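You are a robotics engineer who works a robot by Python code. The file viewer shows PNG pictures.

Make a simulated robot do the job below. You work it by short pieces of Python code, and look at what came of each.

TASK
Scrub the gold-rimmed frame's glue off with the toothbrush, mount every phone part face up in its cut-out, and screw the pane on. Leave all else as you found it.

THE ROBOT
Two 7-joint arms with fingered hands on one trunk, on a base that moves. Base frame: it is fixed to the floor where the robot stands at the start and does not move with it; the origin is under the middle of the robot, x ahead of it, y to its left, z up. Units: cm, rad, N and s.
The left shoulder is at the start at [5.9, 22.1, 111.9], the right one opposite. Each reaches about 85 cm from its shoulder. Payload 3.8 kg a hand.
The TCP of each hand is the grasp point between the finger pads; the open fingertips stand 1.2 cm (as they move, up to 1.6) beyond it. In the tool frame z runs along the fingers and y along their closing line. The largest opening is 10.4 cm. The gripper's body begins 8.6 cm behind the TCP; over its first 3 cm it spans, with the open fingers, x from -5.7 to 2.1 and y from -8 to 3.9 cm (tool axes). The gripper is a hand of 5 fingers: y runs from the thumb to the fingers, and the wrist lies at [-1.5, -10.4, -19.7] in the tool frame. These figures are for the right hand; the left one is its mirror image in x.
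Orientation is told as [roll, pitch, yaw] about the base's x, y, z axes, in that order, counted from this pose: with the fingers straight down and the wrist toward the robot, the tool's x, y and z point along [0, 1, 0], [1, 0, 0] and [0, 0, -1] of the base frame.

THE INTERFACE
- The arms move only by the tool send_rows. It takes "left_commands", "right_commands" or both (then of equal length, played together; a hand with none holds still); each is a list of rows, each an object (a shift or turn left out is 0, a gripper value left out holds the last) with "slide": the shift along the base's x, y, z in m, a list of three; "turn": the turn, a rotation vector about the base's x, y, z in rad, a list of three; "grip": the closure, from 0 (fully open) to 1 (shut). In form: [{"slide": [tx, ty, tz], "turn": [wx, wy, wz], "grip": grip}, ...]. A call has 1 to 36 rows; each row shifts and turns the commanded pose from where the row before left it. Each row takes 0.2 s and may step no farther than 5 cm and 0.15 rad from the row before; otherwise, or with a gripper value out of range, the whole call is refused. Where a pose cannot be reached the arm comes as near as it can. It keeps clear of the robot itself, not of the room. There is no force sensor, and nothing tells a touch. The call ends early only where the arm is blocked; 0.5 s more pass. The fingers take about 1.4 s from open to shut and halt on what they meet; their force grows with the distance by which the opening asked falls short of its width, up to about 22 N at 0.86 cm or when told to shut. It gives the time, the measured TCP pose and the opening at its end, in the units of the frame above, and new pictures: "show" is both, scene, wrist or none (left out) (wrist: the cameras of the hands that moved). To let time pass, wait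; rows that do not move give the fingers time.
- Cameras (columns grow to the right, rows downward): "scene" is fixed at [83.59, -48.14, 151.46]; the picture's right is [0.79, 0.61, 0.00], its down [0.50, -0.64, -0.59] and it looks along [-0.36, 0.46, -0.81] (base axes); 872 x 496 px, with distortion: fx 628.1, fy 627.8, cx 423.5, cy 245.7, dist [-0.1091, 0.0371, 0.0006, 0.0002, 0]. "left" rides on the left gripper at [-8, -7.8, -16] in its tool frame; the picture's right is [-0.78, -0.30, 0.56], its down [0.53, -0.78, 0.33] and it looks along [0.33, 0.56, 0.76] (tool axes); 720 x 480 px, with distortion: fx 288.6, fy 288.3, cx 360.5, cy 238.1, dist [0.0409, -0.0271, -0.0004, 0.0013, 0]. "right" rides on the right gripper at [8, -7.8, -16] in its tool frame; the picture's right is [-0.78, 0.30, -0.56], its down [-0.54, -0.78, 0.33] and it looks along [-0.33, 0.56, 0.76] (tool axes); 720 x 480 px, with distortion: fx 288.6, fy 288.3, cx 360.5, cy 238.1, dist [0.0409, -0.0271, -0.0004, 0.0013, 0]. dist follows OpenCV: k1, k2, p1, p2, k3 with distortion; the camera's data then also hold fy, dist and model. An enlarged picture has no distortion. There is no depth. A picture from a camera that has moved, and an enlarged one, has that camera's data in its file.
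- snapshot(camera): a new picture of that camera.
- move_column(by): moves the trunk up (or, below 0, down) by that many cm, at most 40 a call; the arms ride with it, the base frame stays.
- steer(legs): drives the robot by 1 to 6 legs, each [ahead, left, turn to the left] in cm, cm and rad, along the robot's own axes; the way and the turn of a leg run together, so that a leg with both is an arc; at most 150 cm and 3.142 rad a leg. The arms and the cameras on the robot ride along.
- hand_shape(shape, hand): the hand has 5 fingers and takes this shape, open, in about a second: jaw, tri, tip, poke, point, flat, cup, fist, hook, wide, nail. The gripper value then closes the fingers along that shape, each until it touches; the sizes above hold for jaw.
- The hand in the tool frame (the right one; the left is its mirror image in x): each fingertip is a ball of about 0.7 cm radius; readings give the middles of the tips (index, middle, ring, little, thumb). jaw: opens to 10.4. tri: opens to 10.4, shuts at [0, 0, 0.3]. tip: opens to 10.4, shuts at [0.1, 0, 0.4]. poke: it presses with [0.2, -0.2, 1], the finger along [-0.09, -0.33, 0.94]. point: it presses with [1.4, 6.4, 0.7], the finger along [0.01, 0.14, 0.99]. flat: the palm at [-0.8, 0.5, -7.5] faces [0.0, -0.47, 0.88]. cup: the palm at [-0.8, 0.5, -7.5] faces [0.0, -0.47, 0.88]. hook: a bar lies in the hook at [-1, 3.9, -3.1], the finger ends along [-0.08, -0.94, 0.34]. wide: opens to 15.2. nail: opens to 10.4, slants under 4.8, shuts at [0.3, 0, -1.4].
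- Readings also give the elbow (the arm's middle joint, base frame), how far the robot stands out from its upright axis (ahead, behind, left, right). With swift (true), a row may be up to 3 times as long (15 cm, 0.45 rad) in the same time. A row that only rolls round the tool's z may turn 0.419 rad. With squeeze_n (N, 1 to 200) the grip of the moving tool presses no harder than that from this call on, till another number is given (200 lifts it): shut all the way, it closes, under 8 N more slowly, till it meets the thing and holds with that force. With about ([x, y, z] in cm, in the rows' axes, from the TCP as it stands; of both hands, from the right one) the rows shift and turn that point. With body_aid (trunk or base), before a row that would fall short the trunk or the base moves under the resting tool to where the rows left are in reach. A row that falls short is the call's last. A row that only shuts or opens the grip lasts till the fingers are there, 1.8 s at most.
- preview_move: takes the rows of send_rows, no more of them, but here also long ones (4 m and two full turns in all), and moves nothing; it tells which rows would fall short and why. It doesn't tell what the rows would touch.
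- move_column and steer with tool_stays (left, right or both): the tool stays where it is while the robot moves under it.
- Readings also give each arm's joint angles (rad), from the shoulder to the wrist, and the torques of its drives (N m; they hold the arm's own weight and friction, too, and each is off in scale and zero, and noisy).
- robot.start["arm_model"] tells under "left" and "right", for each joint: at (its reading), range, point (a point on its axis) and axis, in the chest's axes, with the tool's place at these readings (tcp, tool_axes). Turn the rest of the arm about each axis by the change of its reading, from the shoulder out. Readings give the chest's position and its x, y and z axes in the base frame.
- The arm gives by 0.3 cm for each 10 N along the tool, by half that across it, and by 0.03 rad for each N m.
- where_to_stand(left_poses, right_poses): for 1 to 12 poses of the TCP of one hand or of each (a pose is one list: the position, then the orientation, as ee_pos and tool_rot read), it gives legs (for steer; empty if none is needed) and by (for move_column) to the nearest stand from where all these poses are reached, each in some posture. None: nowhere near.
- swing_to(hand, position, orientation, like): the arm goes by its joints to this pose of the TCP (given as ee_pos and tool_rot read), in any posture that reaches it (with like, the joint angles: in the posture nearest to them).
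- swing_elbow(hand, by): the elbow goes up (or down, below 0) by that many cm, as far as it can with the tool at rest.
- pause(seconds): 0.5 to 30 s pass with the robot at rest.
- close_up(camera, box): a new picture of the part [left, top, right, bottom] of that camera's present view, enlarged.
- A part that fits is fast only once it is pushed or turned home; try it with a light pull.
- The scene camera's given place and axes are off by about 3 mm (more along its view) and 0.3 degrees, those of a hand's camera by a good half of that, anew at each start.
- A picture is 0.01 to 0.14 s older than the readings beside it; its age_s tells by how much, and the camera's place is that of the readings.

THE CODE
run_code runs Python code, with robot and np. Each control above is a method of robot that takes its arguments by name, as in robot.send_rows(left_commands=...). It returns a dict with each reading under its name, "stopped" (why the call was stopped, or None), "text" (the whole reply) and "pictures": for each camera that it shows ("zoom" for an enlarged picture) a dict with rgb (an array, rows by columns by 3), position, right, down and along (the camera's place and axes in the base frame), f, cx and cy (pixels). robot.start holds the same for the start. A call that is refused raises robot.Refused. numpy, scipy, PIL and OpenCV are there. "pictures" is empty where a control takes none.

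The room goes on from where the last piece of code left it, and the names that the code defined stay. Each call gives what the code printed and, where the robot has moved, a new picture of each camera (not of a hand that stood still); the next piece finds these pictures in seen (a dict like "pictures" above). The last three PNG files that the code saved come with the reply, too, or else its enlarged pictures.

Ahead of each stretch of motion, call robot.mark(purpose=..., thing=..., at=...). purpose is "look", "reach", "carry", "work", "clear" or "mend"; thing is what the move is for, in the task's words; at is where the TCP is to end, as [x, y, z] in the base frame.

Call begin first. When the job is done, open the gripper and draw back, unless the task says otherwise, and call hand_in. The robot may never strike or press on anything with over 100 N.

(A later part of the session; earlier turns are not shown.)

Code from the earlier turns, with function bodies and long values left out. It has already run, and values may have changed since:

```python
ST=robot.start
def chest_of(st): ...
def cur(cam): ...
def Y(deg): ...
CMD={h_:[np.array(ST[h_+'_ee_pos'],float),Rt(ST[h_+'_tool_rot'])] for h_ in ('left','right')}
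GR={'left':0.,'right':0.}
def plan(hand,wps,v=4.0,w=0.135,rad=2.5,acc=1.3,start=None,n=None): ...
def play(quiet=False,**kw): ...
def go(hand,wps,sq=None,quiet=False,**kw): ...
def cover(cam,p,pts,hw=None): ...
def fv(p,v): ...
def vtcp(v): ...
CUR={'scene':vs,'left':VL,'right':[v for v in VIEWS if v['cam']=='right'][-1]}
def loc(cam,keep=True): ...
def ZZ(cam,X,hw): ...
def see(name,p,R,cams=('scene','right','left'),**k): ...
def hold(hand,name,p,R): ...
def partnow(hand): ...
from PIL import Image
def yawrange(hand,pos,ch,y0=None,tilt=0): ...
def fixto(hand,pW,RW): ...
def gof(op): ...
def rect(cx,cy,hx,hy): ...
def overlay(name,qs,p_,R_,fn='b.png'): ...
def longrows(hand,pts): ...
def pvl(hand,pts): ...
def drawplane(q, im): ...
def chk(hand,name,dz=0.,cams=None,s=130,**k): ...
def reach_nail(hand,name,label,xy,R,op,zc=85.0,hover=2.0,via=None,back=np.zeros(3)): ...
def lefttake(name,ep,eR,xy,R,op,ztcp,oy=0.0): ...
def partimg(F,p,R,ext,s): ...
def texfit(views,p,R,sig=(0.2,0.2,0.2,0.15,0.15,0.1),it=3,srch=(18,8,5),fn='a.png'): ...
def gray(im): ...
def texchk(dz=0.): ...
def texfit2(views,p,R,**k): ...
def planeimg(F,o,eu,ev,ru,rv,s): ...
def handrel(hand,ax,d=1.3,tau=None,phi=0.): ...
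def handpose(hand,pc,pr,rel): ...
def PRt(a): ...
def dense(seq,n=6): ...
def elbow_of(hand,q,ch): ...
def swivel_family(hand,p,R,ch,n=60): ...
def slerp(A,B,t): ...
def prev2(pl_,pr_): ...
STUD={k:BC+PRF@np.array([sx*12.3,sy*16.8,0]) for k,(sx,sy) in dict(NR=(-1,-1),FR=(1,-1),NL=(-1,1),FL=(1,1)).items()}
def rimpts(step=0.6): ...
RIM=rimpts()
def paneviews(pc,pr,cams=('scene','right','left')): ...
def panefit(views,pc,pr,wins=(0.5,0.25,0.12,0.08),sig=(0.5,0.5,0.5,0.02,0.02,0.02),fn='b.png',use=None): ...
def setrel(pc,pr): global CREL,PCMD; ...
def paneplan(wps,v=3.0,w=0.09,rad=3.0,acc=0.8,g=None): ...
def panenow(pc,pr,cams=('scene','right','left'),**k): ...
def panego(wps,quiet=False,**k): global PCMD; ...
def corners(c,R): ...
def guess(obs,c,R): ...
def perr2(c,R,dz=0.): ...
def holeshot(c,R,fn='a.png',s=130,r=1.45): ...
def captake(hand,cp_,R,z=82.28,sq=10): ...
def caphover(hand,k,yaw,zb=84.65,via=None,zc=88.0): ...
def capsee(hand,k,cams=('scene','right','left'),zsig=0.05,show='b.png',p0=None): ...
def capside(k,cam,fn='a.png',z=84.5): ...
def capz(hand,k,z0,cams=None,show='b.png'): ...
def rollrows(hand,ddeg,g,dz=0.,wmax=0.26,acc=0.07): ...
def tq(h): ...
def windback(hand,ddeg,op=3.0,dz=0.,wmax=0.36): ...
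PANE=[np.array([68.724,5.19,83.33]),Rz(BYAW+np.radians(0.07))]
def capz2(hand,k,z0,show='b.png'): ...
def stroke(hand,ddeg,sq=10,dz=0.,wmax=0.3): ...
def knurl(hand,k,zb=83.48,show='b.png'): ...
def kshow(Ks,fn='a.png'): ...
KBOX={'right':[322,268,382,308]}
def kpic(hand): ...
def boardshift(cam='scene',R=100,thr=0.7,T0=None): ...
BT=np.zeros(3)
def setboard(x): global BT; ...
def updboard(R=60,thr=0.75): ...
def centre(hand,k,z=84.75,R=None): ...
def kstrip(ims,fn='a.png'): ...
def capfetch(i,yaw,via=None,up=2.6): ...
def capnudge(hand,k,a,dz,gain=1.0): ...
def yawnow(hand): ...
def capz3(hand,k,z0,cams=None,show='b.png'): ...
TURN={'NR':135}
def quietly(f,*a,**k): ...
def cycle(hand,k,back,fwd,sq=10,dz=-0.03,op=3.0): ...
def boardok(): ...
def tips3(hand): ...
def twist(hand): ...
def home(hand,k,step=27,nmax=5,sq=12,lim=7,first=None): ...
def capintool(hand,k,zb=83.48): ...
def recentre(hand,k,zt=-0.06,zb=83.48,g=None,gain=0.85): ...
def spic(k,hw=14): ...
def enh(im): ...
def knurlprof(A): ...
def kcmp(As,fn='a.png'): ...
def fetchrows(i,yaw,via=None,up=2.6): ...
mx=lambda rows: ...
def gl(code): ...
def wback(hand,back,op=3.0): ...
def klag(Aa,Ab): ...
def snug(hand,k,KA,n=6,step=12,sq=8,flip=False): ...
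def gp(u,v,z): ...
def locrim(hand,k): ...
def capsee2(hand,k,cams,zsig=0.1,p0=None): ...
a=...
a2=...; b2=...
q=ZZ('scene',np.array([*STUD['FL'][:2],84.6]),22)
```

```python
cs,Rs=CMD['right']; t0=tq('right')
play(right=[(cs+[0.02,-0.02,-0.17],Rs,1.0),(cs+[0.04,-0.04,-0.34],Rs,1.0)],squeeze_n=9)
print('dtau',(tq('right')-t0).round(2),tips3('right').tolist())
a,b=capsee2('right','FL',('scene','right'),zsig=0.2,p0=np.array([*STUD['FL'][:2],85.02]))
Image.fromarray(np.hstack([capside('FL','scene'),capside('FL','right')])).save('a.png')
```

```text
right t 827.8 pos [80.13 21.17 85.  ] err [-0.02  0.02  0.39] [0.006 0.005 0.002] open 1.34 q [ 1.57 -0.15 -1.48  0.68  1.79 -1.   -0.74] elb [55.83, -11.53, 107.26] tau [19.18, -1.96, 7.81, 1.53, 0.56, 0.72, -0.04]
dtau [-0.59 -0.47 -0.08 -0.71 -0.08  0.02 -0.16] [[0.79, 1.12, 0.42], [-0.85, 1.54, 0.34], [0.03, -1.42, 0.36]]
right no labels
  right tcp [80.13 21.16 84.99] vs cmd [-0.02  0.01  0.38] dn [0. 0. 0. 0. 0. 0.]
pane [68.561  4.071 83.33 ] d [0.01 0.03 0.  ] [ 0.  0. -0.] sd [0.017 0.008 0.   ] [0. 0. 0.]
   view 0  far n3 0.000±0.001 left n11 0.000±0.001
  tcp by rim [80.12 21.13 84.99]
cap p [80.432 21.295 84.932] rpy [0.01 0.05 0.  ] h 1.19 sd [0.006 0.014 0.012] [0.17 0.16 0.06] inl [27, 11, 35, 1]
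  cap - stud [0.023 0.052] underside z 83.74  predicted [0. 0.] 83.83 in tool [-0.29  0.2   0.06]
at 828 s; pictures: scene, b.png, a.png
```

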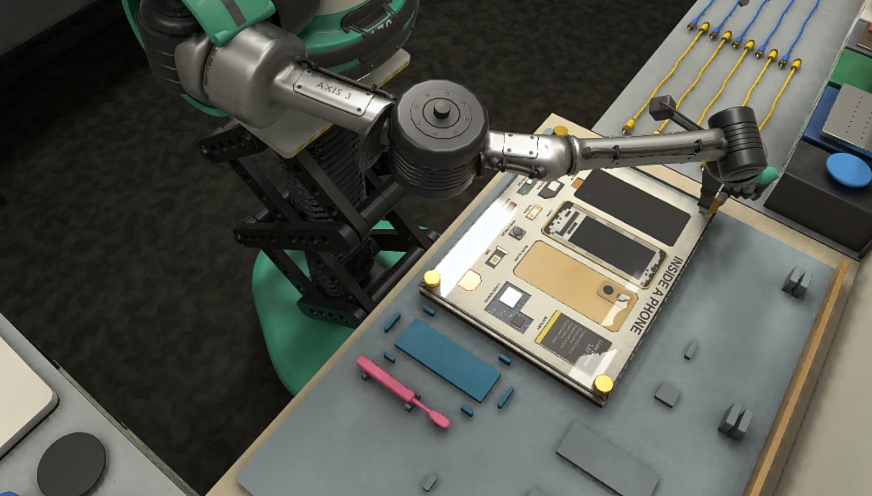

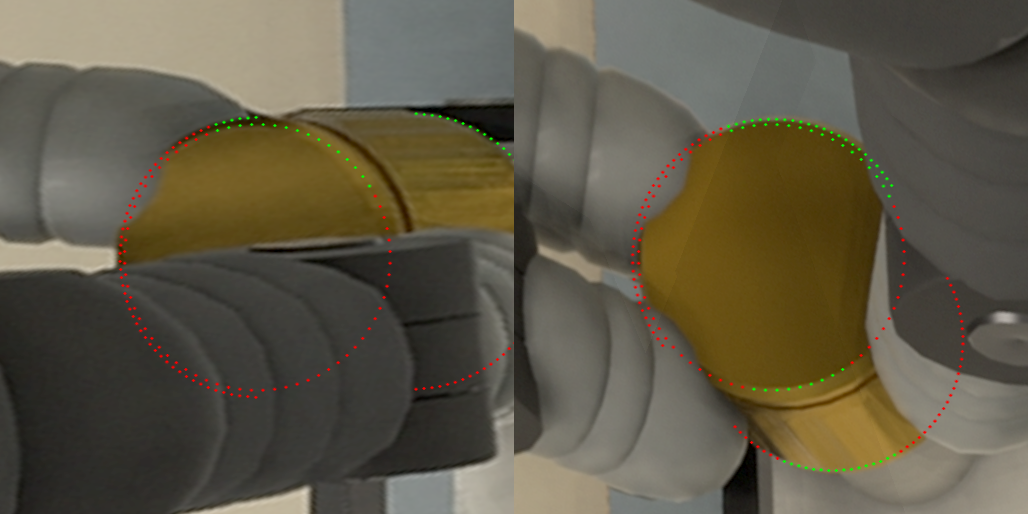

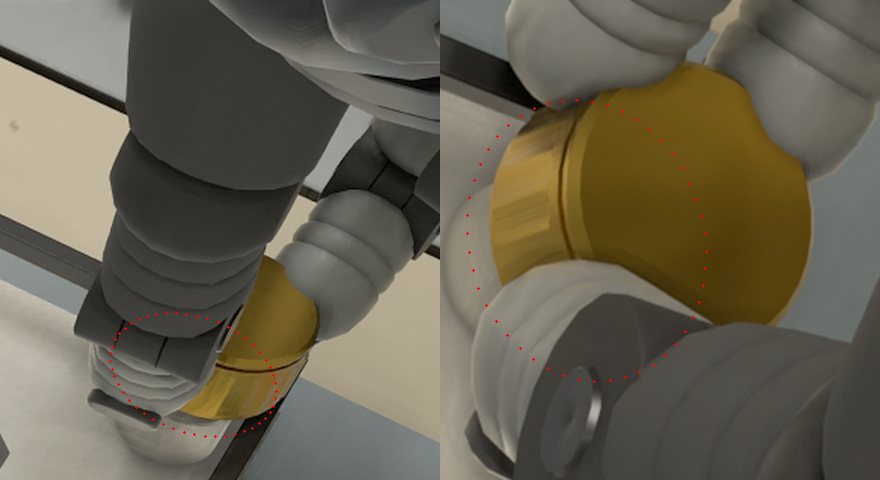

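```python
cs,Rs=CMD['right']; g=gof(3.5); RP=np.array([62,-28,99.])
g0=GR['right']; GR['right']=g
rr=[(cs,Rs,g)]+plan('right',[(cs+[0,0,3.5],Rs,g,1.5),(np.array([72,-2,95.]),Y(62),g,4),(RP,Y(45),g,4)],rad=2.5); GR['right']=g0
cl,Rl=CMD['left']; R=Y(138); tl=np.array([*STUD['FL'][:2],87.3])-R@np.array([0,0.05,0]); gl_=gof(3.4)
rl=[(cl,Rl,GR['left'])]*7+plan('left',[(tl+[-1,3,3],R,gl_,3),(tl,R,gl_,1.5)],rad=2.0)
N=max(len(rl),len(rr)); rl+=[rl[-1]]*(N-len(rl)); rr+=[rr[-1]]*(N-len(rr))
print(N,prev2(rl,rr),'least gap of TCPs %.0f'%min(np.linalg.norm(a[0]-b[0]) for a,b in zip(rl,rr)))
print(pvl('left',[(tl+[-1,3,3],R),(tl-[0,0,2.5],R),(tl-[0,0,2.5],Y(20)),(tl-[0,0,2.5],Y(-97))]))
```

```text
23 every row is in reach least gap of TCPs 35
left hand would fall short: row 2, 3, 4 (row 2: the arm would meet the other arm; short by 5.8 cm and 0.0 rad; another posture of the arm reaches the last pose; with body_aid the robot looks for a place from which the rows are in reach)
at 828 s; pictures: scene
```

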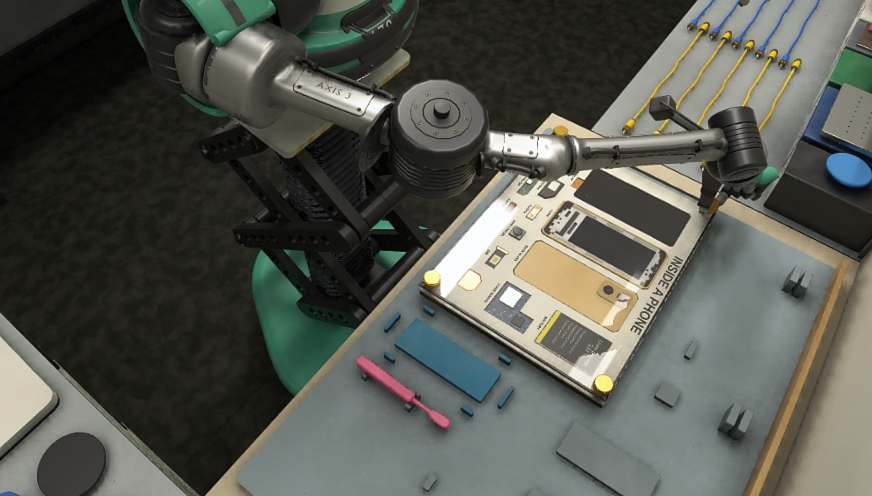

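```python
robot.mark(purpose='reach',thing='screw cap of the pane (far left)',at=[float(x) for x in tl])
play(left=rl,right=rr); boardok()
locrim('left','FL')
a,b=see('cap',np.array([*STUD['FL'][:2],85.0]),np.eye(3),cams=('scene','left'),sig=(0.2,0.2,0.3,0.05,0.05,0.001),wins=(0.2,0.1,0.05),show='b.png')
print('cap - stud',(a-STUD['FL'])[:2].round(3),'underside %.3f'%(a[2]-1.19))
tl0=CMD['left'][0]
print(pvl('left',[(tl0-[0,0,2.5],Y(138)),(tl0-[0,0,2.5],Y(20)),(tl0-[0,0,2.5],Y(-97))]))
Image.fromarray(np.hstack([capside('FL','scene'),capside('FL','left')])).save('a.png')
```

```text
left t 833.8 pos [80.45 21.16 87.33] err [ 0.   -0.05  0.03] [-0.004  0.004  0.001] open 3.34 q [ 1.8   0.09 -1.97  0.61  1.76 -2.01  2.86] elb [57.3, 25.5, 112.26] tau [18.97, 1.72, 3.99, -2.58, -0.14, -0.61, -0.11]
right t 833.8 pos [ 62.01 -28.06  99.17] err [ 0.01 -0.06  0.17] [ 0.001 -0.002  0.004] open 3.55 q [ 1.86  1.75 -1.44  2.2   1.91 -1.16 -0.35] elb [25.5, -48.2, 111.93] tau [6.46, -1.35, 10.24, 0.12, 0.38, 1.05, -0.01]
  board moved 0.00 deg [-0.  0.]
left no labels
  left tcp [80.53 21.24 87.47] vs cmd [0.08 0.03 0.17] dn [0. 0. 0. 0. 0. 0.]
pane [68.583  4.028 83.33 ] d [ 0.032 -0.014 -0.   ] [-0.  0. -0.] sd [0.02  0.012 0.   ] [0. 0. 0.]
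   view 0  far n2 0.000±0.003 left n4 -0.000±0.001
  tcp by rim [80.5  21.25 87.47]
cap p [80.435 21.22  84.974] rpy [ 4.15 -0.17 -0.01] h 1.19 sd [0.005 0.006 0.006] [0.41 0.43 0.06] inl [102, 24, 27, 13, 31]
cap - stud [ 0.027 -0.024] underside 83.784
every row is in reach
at 834 s; pictures: scene, right, left, b.png, a.png
```

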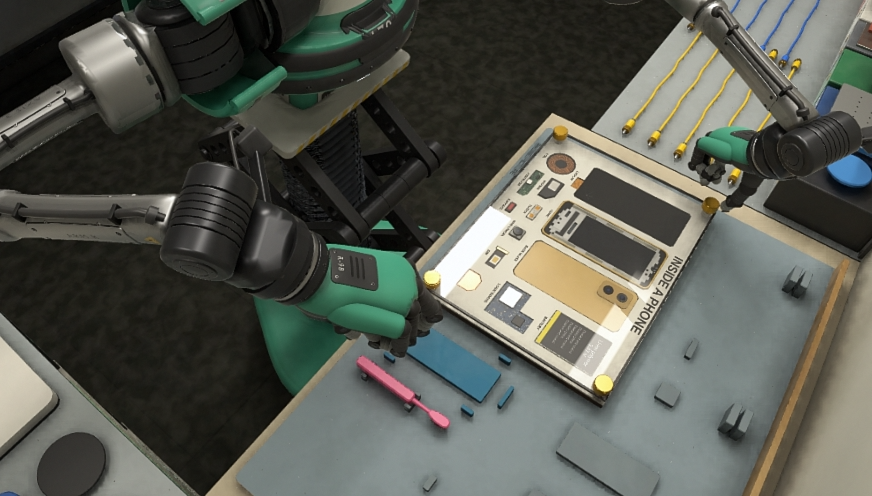

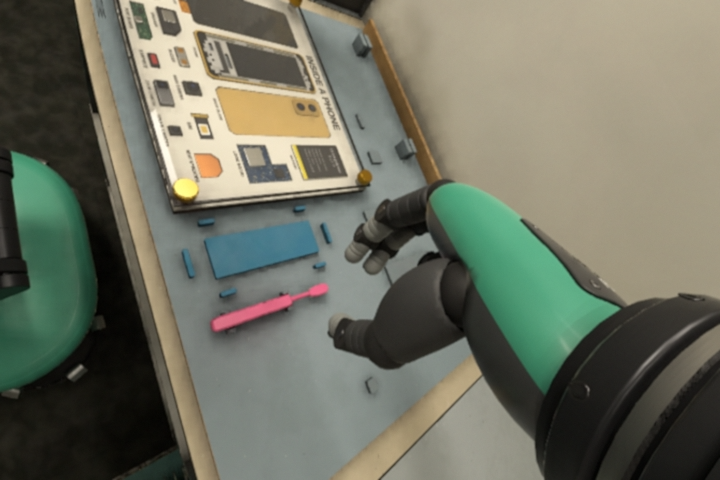

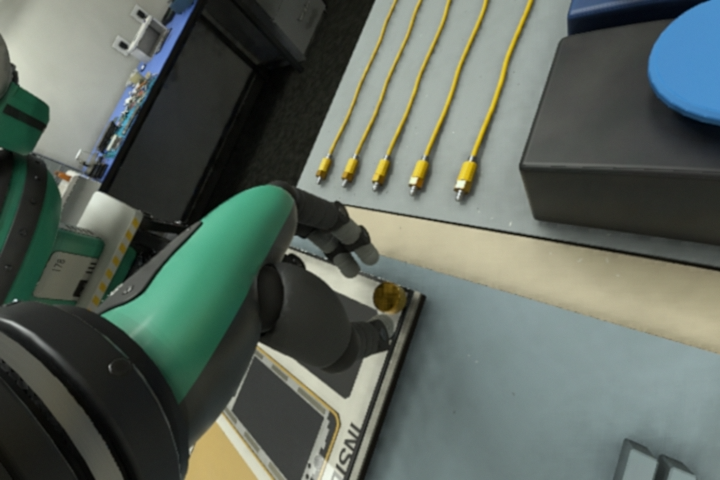

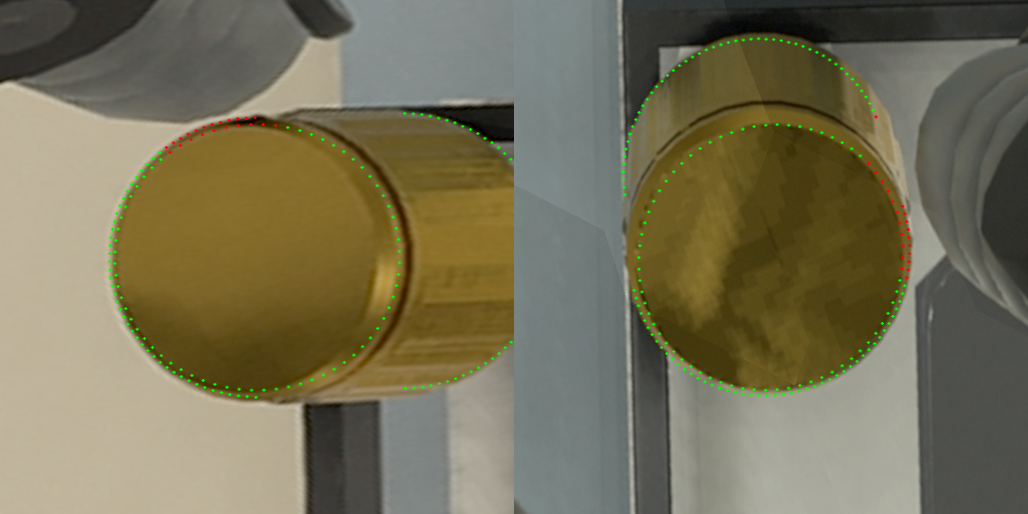

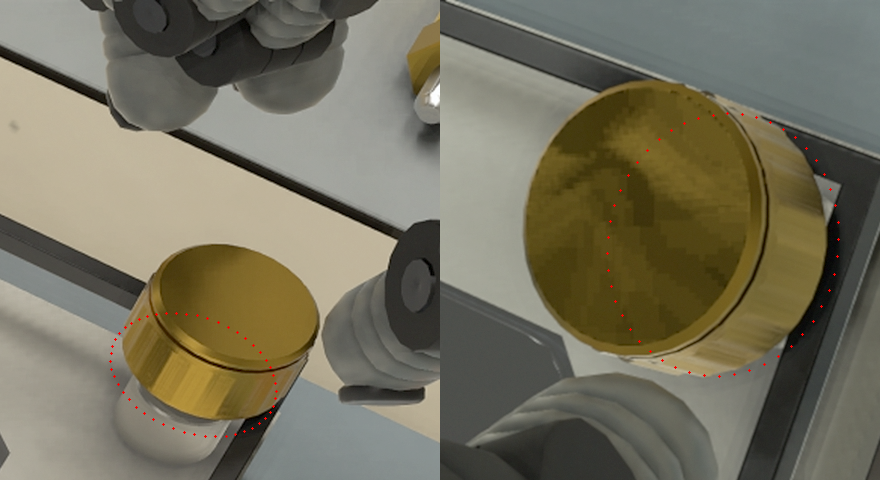

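```python
zF=capz3('left','FL',83.8,show='b.png')
a,b=see('cap',np.array([*STUD['FL'][:2],zF+1.19]),np.eye(3),cams=('scene','left'),sig=(0.05,0.05,0.05,0.05,0.05,0.001),wins=(0.05,0.04),show='a.png')
a3,b3=see('cap',np.array([*STUD['NL'][:2],83.507+1.19]),np.eye(3),cams=('scene',),sig=(0.05,0.05,0.05,0.05,0.05,0.001),wins=(0.05,0.04),show='c.png')
```

```text
cap p [80.411 21.244 85.016] rpy [-0.02 -0.03 -0.  ] h 1.19 sd [0.003 0.004 0.006] [0.11 0.11 0.06] inl [115]
  underside z 83.826 ('scene',)
cap p [80.444 21.248 84.987] rpy [1.65 0.22 0.  ] h 1.19 sd [0.005 0.006 0.006] [0.42 0.36 0.06] inl [102, 19, 28, 13, 39]
cap p [55.832 20.592 84.718] rpy [-0.5  -0.01 -0.  ] h 1.19 sd [0.014 0.034 0.033] [0.32 0.39 0.06] inl [168]
at 834 s; pictures: b.png, a.png, c.png
```

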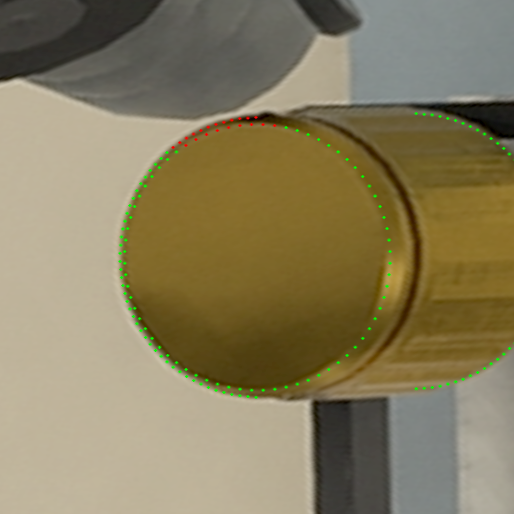

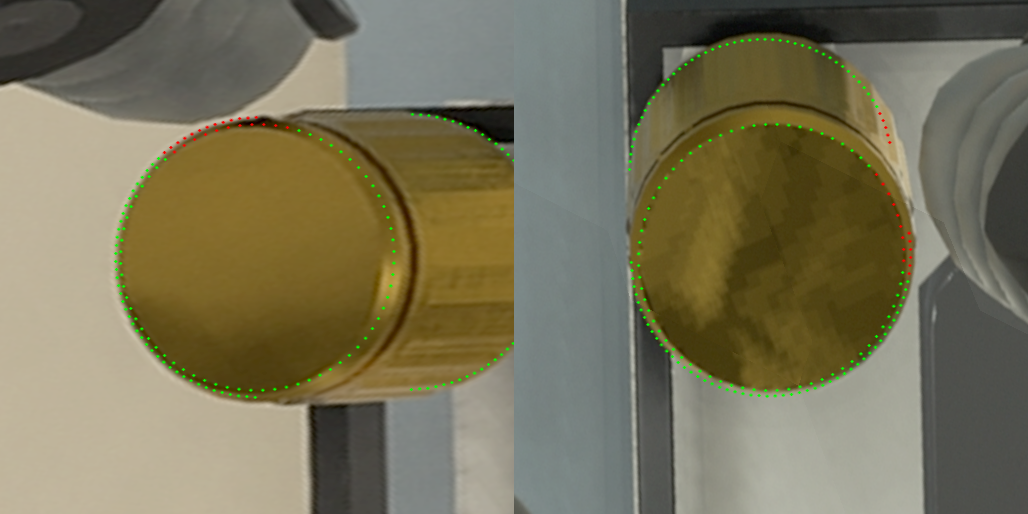

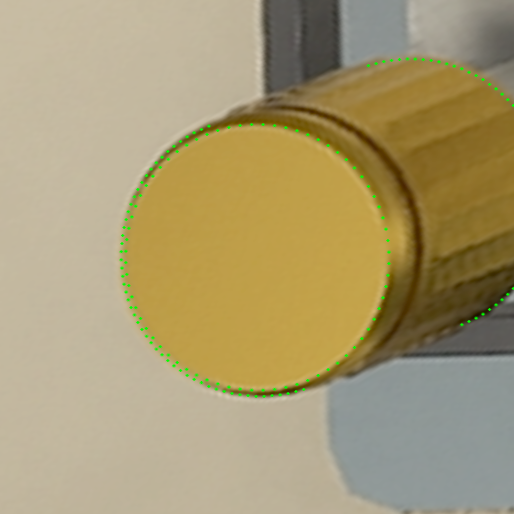

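```python
R=Y(138); tg=np.array([*STUD['FL'][:2],84.8])-R@np.array([0,0.03,0]); c_,R_=fixto('left',tg,R)
robot.mark(purpose='reach',thing='screw cap of the pane (far left)',at=[float(x) for x in tg])
go('left',[(c_+[0,0,0.9],R_,gof(3.2),0.9),(c_,R_,gof(3.1),0.45)],rad=0.3)
def capintool2(hand,k,zb):
    _,s=quietly(locrim,hand,k); pt,Qt=vtcp(CUR[hand]); e=Qt.T@(np.array([*STUD[k][:2],zb+1.19])-pt)
    print('tcp',pt.round(2),'cap top in tool',e.round(2),'tips z',[round(float((pt+Qt@np.array(t))[2]),2) for t in tips3(hand)],tips3(hand).tolist()); return e
e=capintool2('left','FL',83.81)
KBOX['left']=[720-382,270,720-322,310]
def kpic(hand):
    r=robot.close_up(camera=hand,box=KBOX[hand]); im=r['pictures']['zoom']['rgb']
    if hand=='left': im=im[:,::-1].copy()
    return np.clip(255*(im/255.)**0.6,0,255).astype(np.uint8)
Image.fromarray(kpic('left')).save('b.png')
Image.fromarray(np.hstack([capside('FL','scene'),capside('FL','left')])).save('a.png')
```

```text
left t 835.3 pos [80.29 21.03 84.96] err [-0.09 -0.15  0.33] [-0.002 -0.001  0.003] open 3.1 q [ 1.75  0.09 -1.97  0.61  1.74 -1.97  2.88] elb [57.27, 25.6, 110.9] tau [18.94, 0.6, 3.85, -2.7, -0.06, -0.74, -0.15]
tcp [80.31 20.94 84.96] cap top in tool [-0.29  0.13 -0.04] tips z [84.58, 84.53, 84.71] [[-0.91, 2.17, 0.37], [0.92, 2.29, 0.42], [-0.04, -2.23, 0.25]]
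at 835 s; pictures: scene, left, b.png, a.png
```

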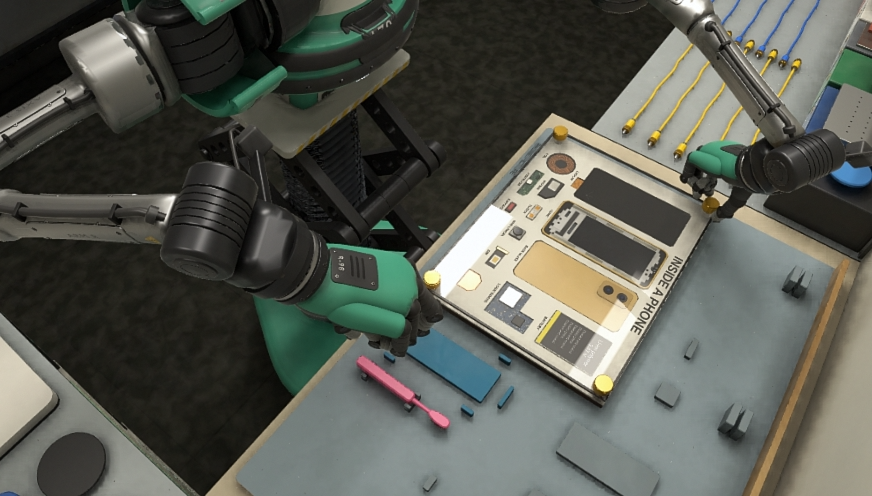

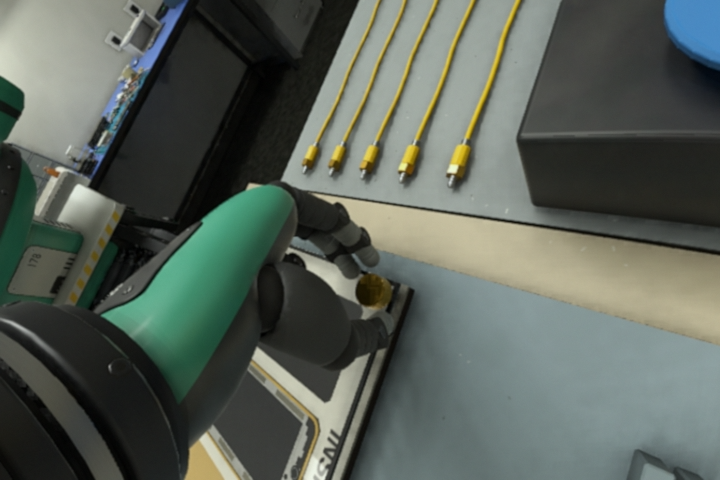

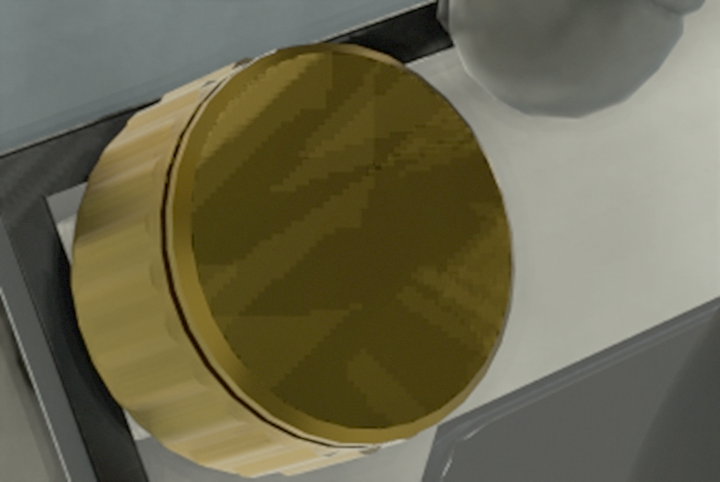

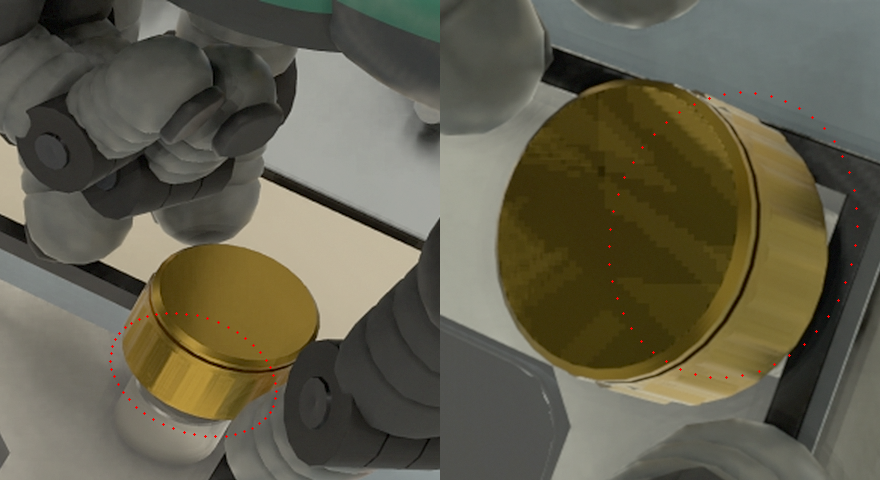

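```python
def capdirect(hand,k,zb,show='b.png'):
    _,s=quietly(loc,hand)
    (a,b),s2=quietly(see,'cap',np.array([*STUD[k][:2],zb+1.19]),np.eye(3),cams=(hand,),sig=(0.3,0.3,0.001,0.001,0.001,0.001),wins=(0.25,0.12,0.06),show=show)
    pt,Qt=vtcp(CUR[hand]); e=Qt.T@(a-pt)
    print('  tcp',pt.round(2),'cap seen at',(a-STUD[k])[:2].round(2),'cap top in tool',e.round(2),s2.split('inl')[-1].strip()); return e,Qt
e,Qt=capdirect('left','FL',83.81)
```

```text
tcp [80.31 21.08 84.96] cap seen at [ 0.03 -0.1 ] cap top in tool [-0.14 -0.05 -0.04] [17, 28, 36, 30]
at 835 s; pictures: b.png
```

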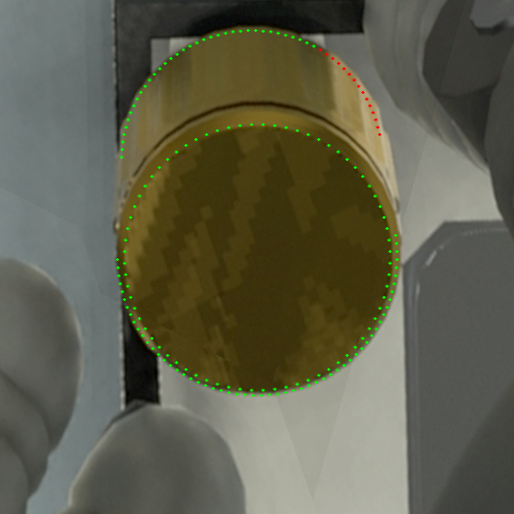

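```python
cs,Rs=CMD['left']; d=Qt@np.array([-0.09,-0.05,0])+[0,0,-0.13]
robot.mark(purpose='work',thing='screw cap of the pane (far left)',at=[*map(float,STUD['FL'][:2]),84.8])
play(left=[(cs+d,Rs,gof(3.1))],quiet=True)
if stroke('left',-233,sq=9,dz=-0.06,wmax=0.26):
    TURN['FL']=233; boardok()
    Image.fromarray(np.hstack([capside('FL','scene'),capside('FL','left')])).save('a.png')
```

```text
left t 840.8 pos [80.64 20.8  84.67] err [ 0.16 -0.42  0.23] [-0.002 -0.01   0.006] open 0.05 q [ 1.69  0.69 -1.7   1.12  2.25 -1.22 -1.41] elb [52.05, 41.74, 109.94] tau [14.98, 1.5, 5.92, 0.21, 0.76, -1.43, -0.02]
  tips [[-0.65, 0.26, 0.3], [1.02, -0.02, 0.22], [-0.1, 0.06, -0.11]]
Traceback (most recent call last):
  File "code319", line 4, in quietly
    with contextlib.redirect_stdout(s): r=f(*a,**k)
                                          ~^^^^^^^^
  File "code308", line 15, in updboard
    x=boardshift(R=R,thr=thr)      # about the present pane centre
  File "code307", line 15, in boardshift
    s=least_squares(f,np.zeros(3),loss='soft_l1',f_scale=0.03)
  File "code307", line 14, in <lambda>
    f=lambda x:((A-c)@Rz(x[0])[:2,:2].T+c+x[1:]-B).ravel()
                 ~^~
ValueError: operands could not be broadcast together with shapes (0,) (2,)
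at 841 s; pictures: scene, left, 9864_zoom.png, 9865_zoom.png, 9866_zoom.png
```

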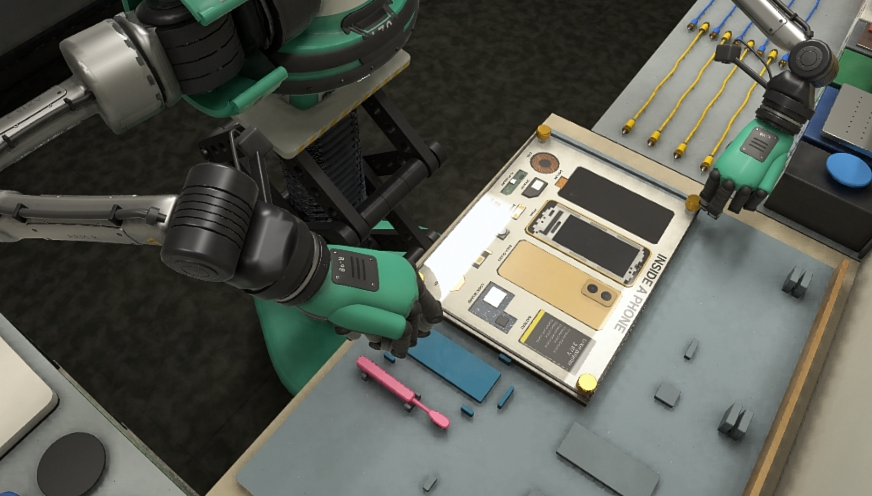

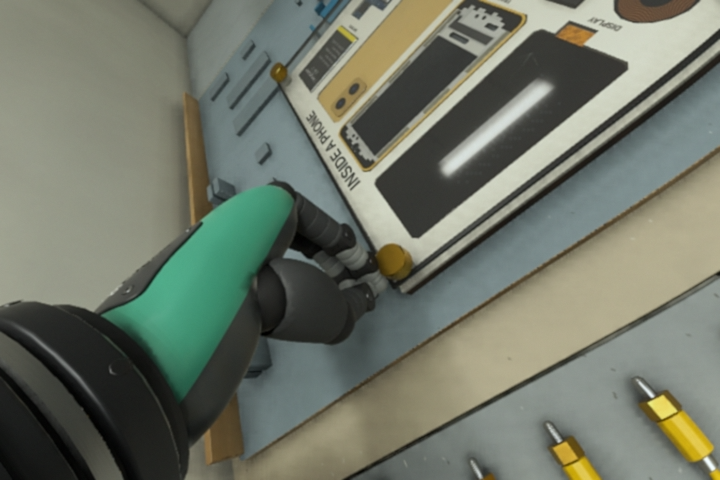

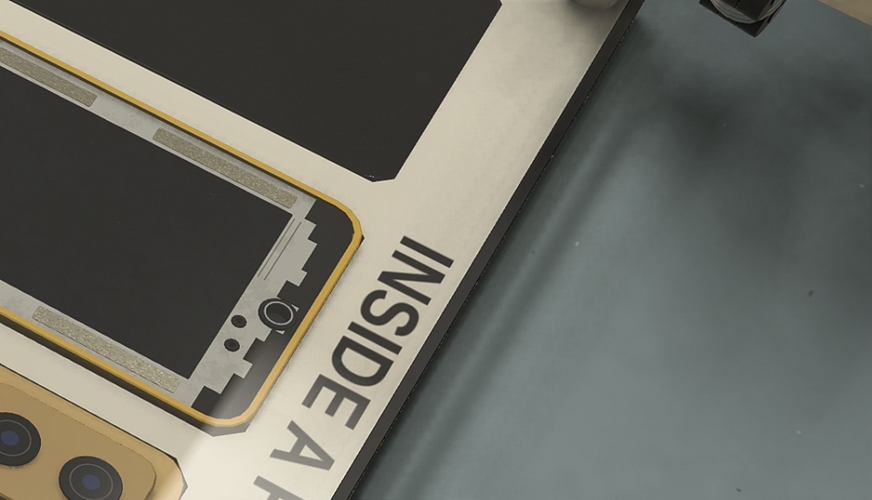

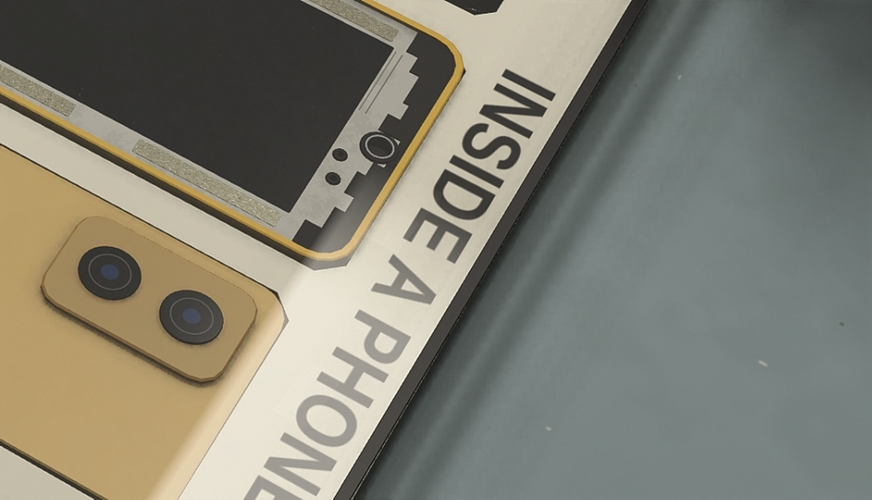

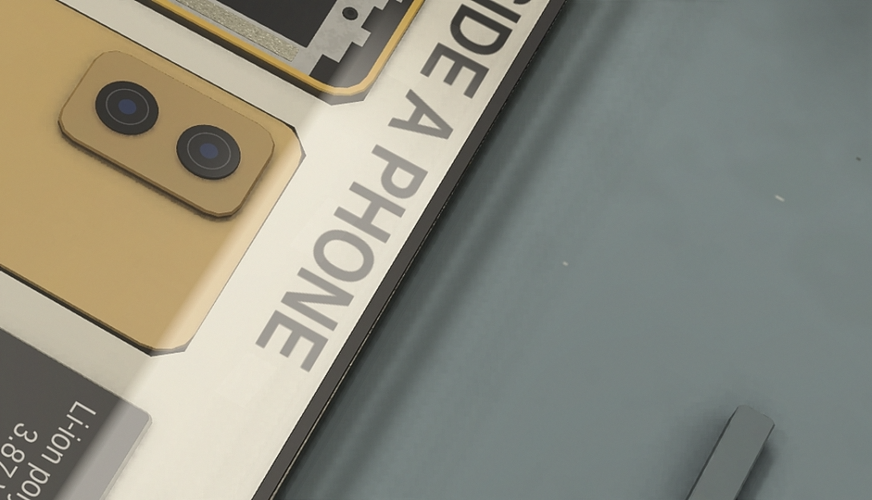

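```python
a=robot.close_up(camera='scene',box=[400,90,760,420])['pictures']['zoom']['rgb']; Image.fromarray(a).save('c.png')
a=robot.close_up(camera='left',box=[320,220,455,310])['pictures']['zoom']['rgb']; Image.fromarray(np.clip(255*(a/255.)**0.7,0,255).astype(np.uint8)).save('b.png')
a=robot.close_up(camera='right',box=[100,0,420,230])['pictures']['zoom']['rgb']; Image.fromarray(a).save('a.png')
x=boardshift(R=150,thr=0.65)
```

```text
0 0.88 [-2.053 -1.36 ]
1 0.94 [-1.912 -1.347]
2 0.9 [-1.775 -1.338]
3 0.97 [-1.651 -1.201]
4 0.93 [-1.652 -1.323]
5 0.96 [-2.061 -1.456]
6 0.95 [-1.973 -1.421]
8 0.95 [-1.804 -1.401]
9 0.99 [-1.729 -1.397]
11 0.81 [-1.961 -1.465]
13 0.77 [-1.785 -1.455]
14 0.91 [-1.716 -1.443]
15 0.98 [-1.956 -1.046]
16 0.95 [-1.913 -1.041]
17 0.98 [-1.844 -1.036]
18 0.96 [-1.78  -1.043]
turn 0.95 deg, shift [-1.86  -1.245] res 0.01
at 841 s; pictures: c.png, b.png, a.png
```

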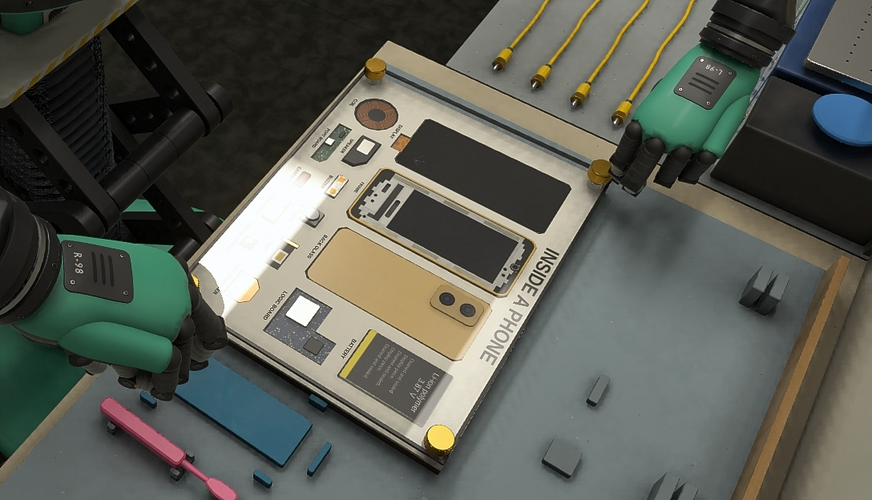

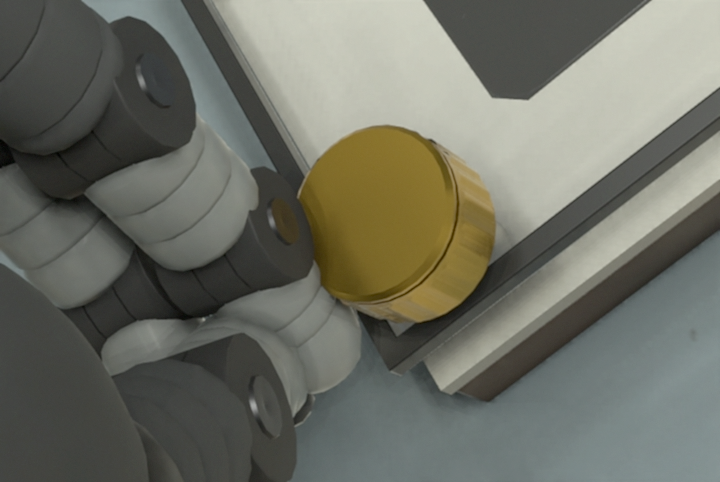

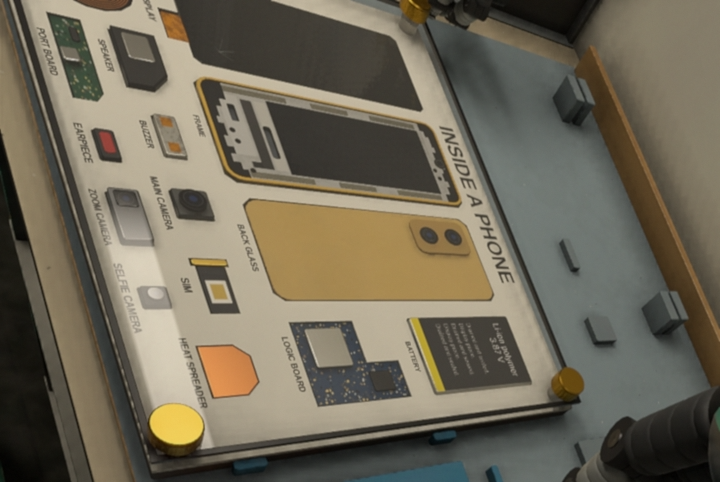

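```python
setboard(BT+x); quietly(updboard,R=20); print('in all',np.degrees(BT[0]).round(2),BT[1:].round(2),{k:v[:2].round(2) for k,v in STUD.items()})
zF2=capz3('left','FL',83.8,show='b.png'); zN2=capz3('left','NL',83.5,show='c.png')
locrim('left','FL')
a,b=see('cap',np.array([*STUD['FL'][:2],zF2+1.19]),np.eye(3),cams=('scene','left'),sig=(0.05,0.05,0.05,0.05,0.05,0.001),wins=(0.08,0.05,0.04),show='b.png')
pt,Qt=vtcp(CUR['left']); print('cap in tool',(Qt.T@(a-pt)).round(2),'tips world',np.round([pt+Qt@np.array(t) for t in ST['left_fingertips']],2).tolist())
Image.fromarray(np.hstack([capside('FL','scene'),capside('FL','left')])).save('a.png')
```

```text
in all 0.82 [-2.03 -2.39] {'NR': array([ 55.11, -14.42]), 'FR': array([ 79.69, -13.38]), 'NL': array([53.68, 19.15]), 'FL': array([78.26, 20.19])}
cap p [78.262 20.195 84.972] rpy [-0.01 -0.02 -0.  ] h 1.19 sd [0.003 0.004 0.007] [0.11 0.11 0.06] inl [87]
  underside z 83.782 ('scene',)
cap p [53.687 19.151 84.694] rpy [-0.03 -0.03  0.  ] h 1.19 sd [0.003 0.004 0.006] [0.11 0.11 0.06] inl [147]
  underside z 83.504 ('scene',)
left 6 labels, mean off [ 0.006 -0.057  0.   ] sd [0.03  0.042 0.   ]
  left tcp [80.69 20.94 84.69] vs cmd [ 0.22 -0.27  0.25] dn [ 0.018  0.051 -0.001  0.     0.    -0.   ]
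pane [66.762  2.836 83.33 ] d [0.072 0.039 0.   ] [ 0. -0. -0.] sd [0.011 0.009 0.   ] [0. 0. 0.]
   view 0  far n10 -0.007±0.021 left n13 0.000±0.016
  tcp by rim [80.62 20.91 84.69]
cap p [78.205 20.198 84.953] rpy [ 0.79 -2.47 -0.02] h 1.19 sd [0.005 0.005 0.005] [0.38 0.5  0.06] inl [78, 35, 25, 29]
cap in tool [-2.34  0.91 -0.29] tips world [[79.95, 20.7, 84.39], [81.64, 20.84, 84.49], [83.07, 21.06, 91.35], [84.27, 21.04, 91.74], [80.51, 20.85, 84.8]]
at 841 s; pictures: c.png, b.png, a.png
```

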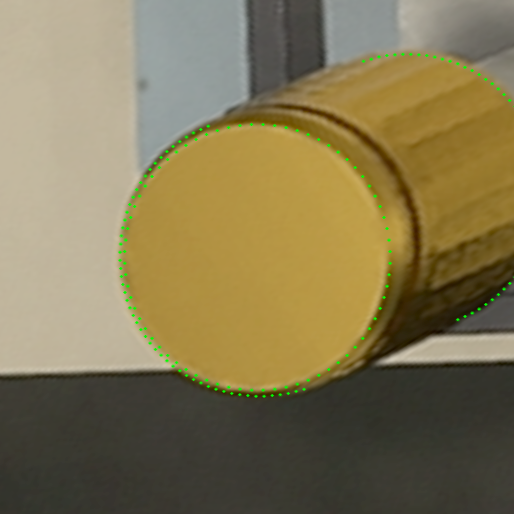

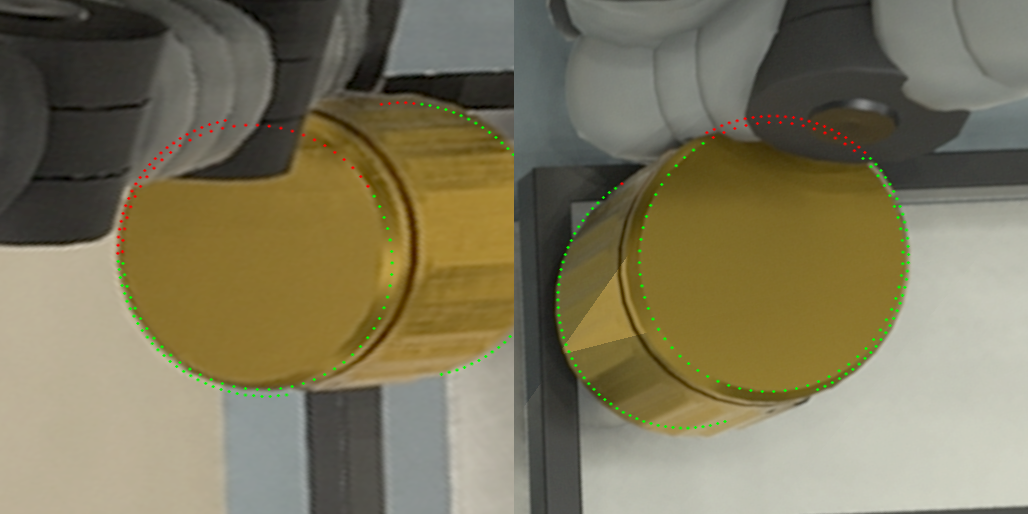

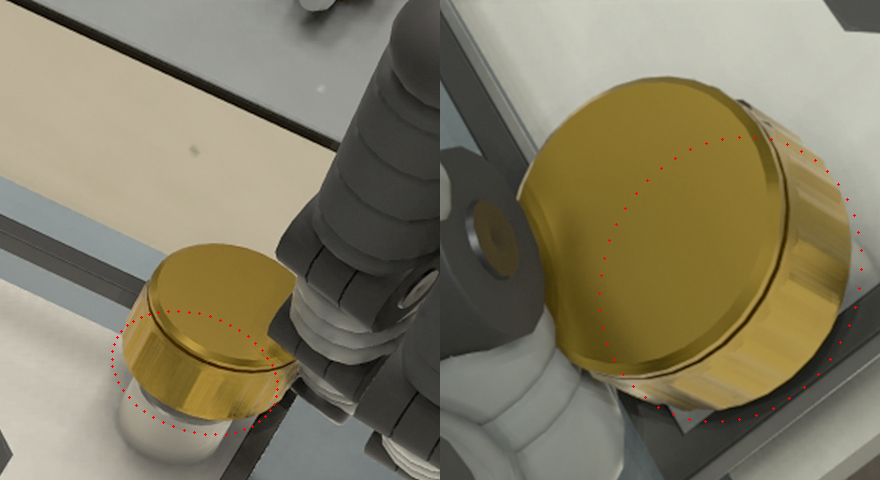

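```python
ch=chest_of(ST); print(ch[0] if isinstance(ch,tuple) else ch)
P=np.array([*STUD['FL'][:2],84.8])
for dy in (0,5,10,15,20):
    print(dy,yawrange('right',P-[0,dy,0],ch,y0=35))
Image.fromarray(cur('left')['rgb']).save('a.png')
print(ST['text'][-1500:] if 'text' in ST else '')
```

```text
[ 23.93   3.16 112.4 ]
0 [-30, 105]
5 [-50, 115]
10 [-75, 125]
15 [-100, 140]
20 [-125, 150]
t: 840.8
left_ee_pos: [80.64, 20.8, 84.67]
left_tool_rot: [0.013, 0.003, -1.653]
left_opening: 0.05
left_shape: tri
left_fingertips: [[-0.65, 0.26, 0.3], [1.02, -0.02, 0.22], [2.51, -0.38, -6.62], [3.71, -0.46, -7.0], [-0.1, 0.06, -0.11]]
left_joint angles: [1.689, 0.693, -1.703, 1.117, 2.246, -1.223, -1.407]
left_joint torques: [14.98, 1.5, 5.92, 0.21, 0.76, -1.43, -0.02]
left_elbow: [52.05, 41.74, 109.94]
right_ee_pos: [61.98, -28.13, 99.01]
right_tool_rot: [0.001, -0.002, 0.789]
right_opening: 3.55
right_shape: tri
right_fingertips: [[0.85, 2.36, 0.44], [-0.84, 2.46, 0.39], [-2.5, -0.66, -5.51], [-3.6, -0.76, -6.22], [0.02, -2.51, 0.34]]
right_joint angles: [1.859, 1.749, -1.44, 2.194, 1.909, -1.164, -0.353]
right_joint torques: [6.86, -1.46, 10.15, 0.1, 0.43, 1.07, -0.04]
right_elbow: [25.5, -48.2, 111.93]
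left joints allow a turn about the tool's z of: [0.698, -1.047]
trunk travel left (down, up): [-19.9, 25.7]
robot x, y, heading: [21.68, 3.27, 0.0]
stands out: [65.6, 37.2, 45.1, 57.8]
chest position: [23.93, 3.16, 112.4]
chest axes: [[0.9845, 0.0021, -0.1754], [-0.0021, 1.0, 0.0003], [0.1754, 0.0, 0.9845]]
at 841 s; pictures: a.png
```

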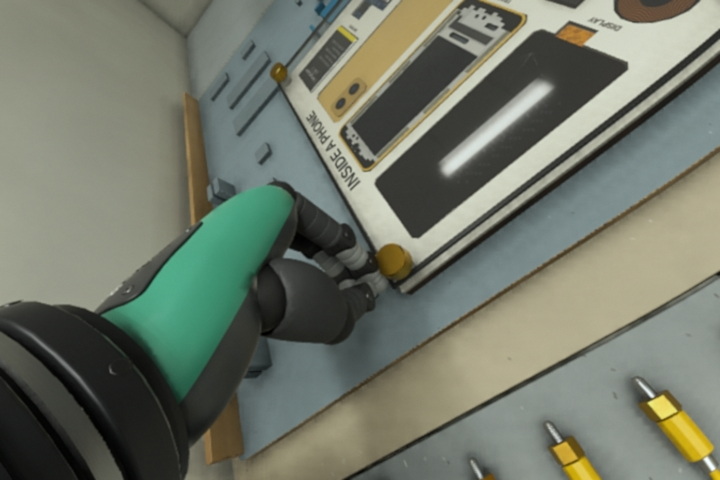

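```python
cl,Rl=CMD['left']; g0=GR['left']; gl_=gof(3.5); LP=np.array([66,50,99.])
rl=plan('left',[(cl+[0.7,0.1,0.5],Rl,1.0,0.8),(cl+[0.7,0.5,3.8],Rl,gof(1.0),1.5),(np.array([72,38,96.]),Y(-75),gl_,4),(LP,Y(-55),gl_,4)],rad=2.0)
cs,Rs=CMD['right']; R=Y(98); tr_=np.array([*STUD['FL'][:2],87.3])-R@np.array([0,0.05,0]); g=gof(3.4)
rr=[(cs,Rs,GR['right'])]*7+plan('right',[(tr_+[-1.5,-4,3],R,g,3.5),(tr_,R,g,1.5)],rad=2.0)
N=max(len(rl),len(rr)); rl+=[rl[-1]]*(N-len(rl)); rr+=[rr[-1]]*(N-len(rr))
t=prev2(rl,rr); print(N,t,'least gap of TCPs %.0f'%min(np.linalg.norm(a[0]-b[0]) for a,b in zip(rl,rr)))
if 'every row' in t:
    robot.mark(purpose='mend',thing='screw cap of the pane (far left)',at=[float(x) for x in tr_])
    play(left=rl,right=rr); boardok(); locrim('right','FL')
    a,b=see('cap',np.array([*STUD['FL'][:2],84.98]),np.eye(3),cams=('scene','right'),sig=(0.05,0.05,0.05,0.05,0.05,0.001),wins=(0.08,0.05,0.04),show='b.png')
    print('cap - stud',(a-STUD['FL'])[:2].round(3),'underside %.3f'%(a[2]-1.19))
    Image.fromarray(np.hstack([capside('FL','scene'),capside('FL','right')])).save('a.png')
    zF2=capz3('right','FL',83.8,show='c.png')
```

```text
27 every row is in reach least gap of TCPs 34
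left t 847.1 pos [65.9  49.84 99.14] err [-0.1  -0.16  0.14] [ 0.001 -0.003 -0.001] open 3.34 q [ 1.94  1.62 -1.57  1.57  2.1  -1.42 -1.  ] elb [28.87, 54.65, 112.05] tau [6.89, -1.61, 8.49, -0.53, 0.7, 0.47, -0.15]
right t 847.1 pos [78.44 19.93 87.62] err [ 0.17 -0.21  0.32] [-0.003  0.007  0.001] open 3.52 q [ 1.62 -0.18 -1.47  0.58  1.96 -1.19 -1.07] elb [55.6, -10.67, 108.95] tau [20.54, -1.28, 7.17, 1.44, 0.76, 0.45, -0.05]
  board moved 0.03 deg [-0.011  0.005]
right no labels
  right tcp [78.46 20.   87.63] vs cmd [ 0.2  -0.15  0.33] dn [0. 0. 0. 0. 0. 0.]
pane [66.79   2.771 83.33 ] d [ 0.112 -0.031  0.   ] [ 0.  0. -0.] sd [0.009 0.009 0.   ] [0. 0. 0.]
   view 0  far n10 0.001±0.008 left n12 -0.001±0.013
  tcp by rim [78.35 20.03 87.63]
cap p [78.154 20.167 84.962] rpy [-1.69  0.89 -0.01] h 1.19 sd [0.008 0.011 0.016] [0.55 0.56 0.06] inl [18, 44, 34, 58]
cap - stud [-0.087 -0.038] underside 83.772
cap p [78.243 20.205 84.962] rpy [ 0.   -0.03 -0.  ] h 1.19 sd [0.004 0.004 0.008] [0.11 0.11 0.06] inl [44]
  underside z 83.772 ('scene',)
at 847 s; pictures: scene, right, left, b.png, a.png, c.png
```

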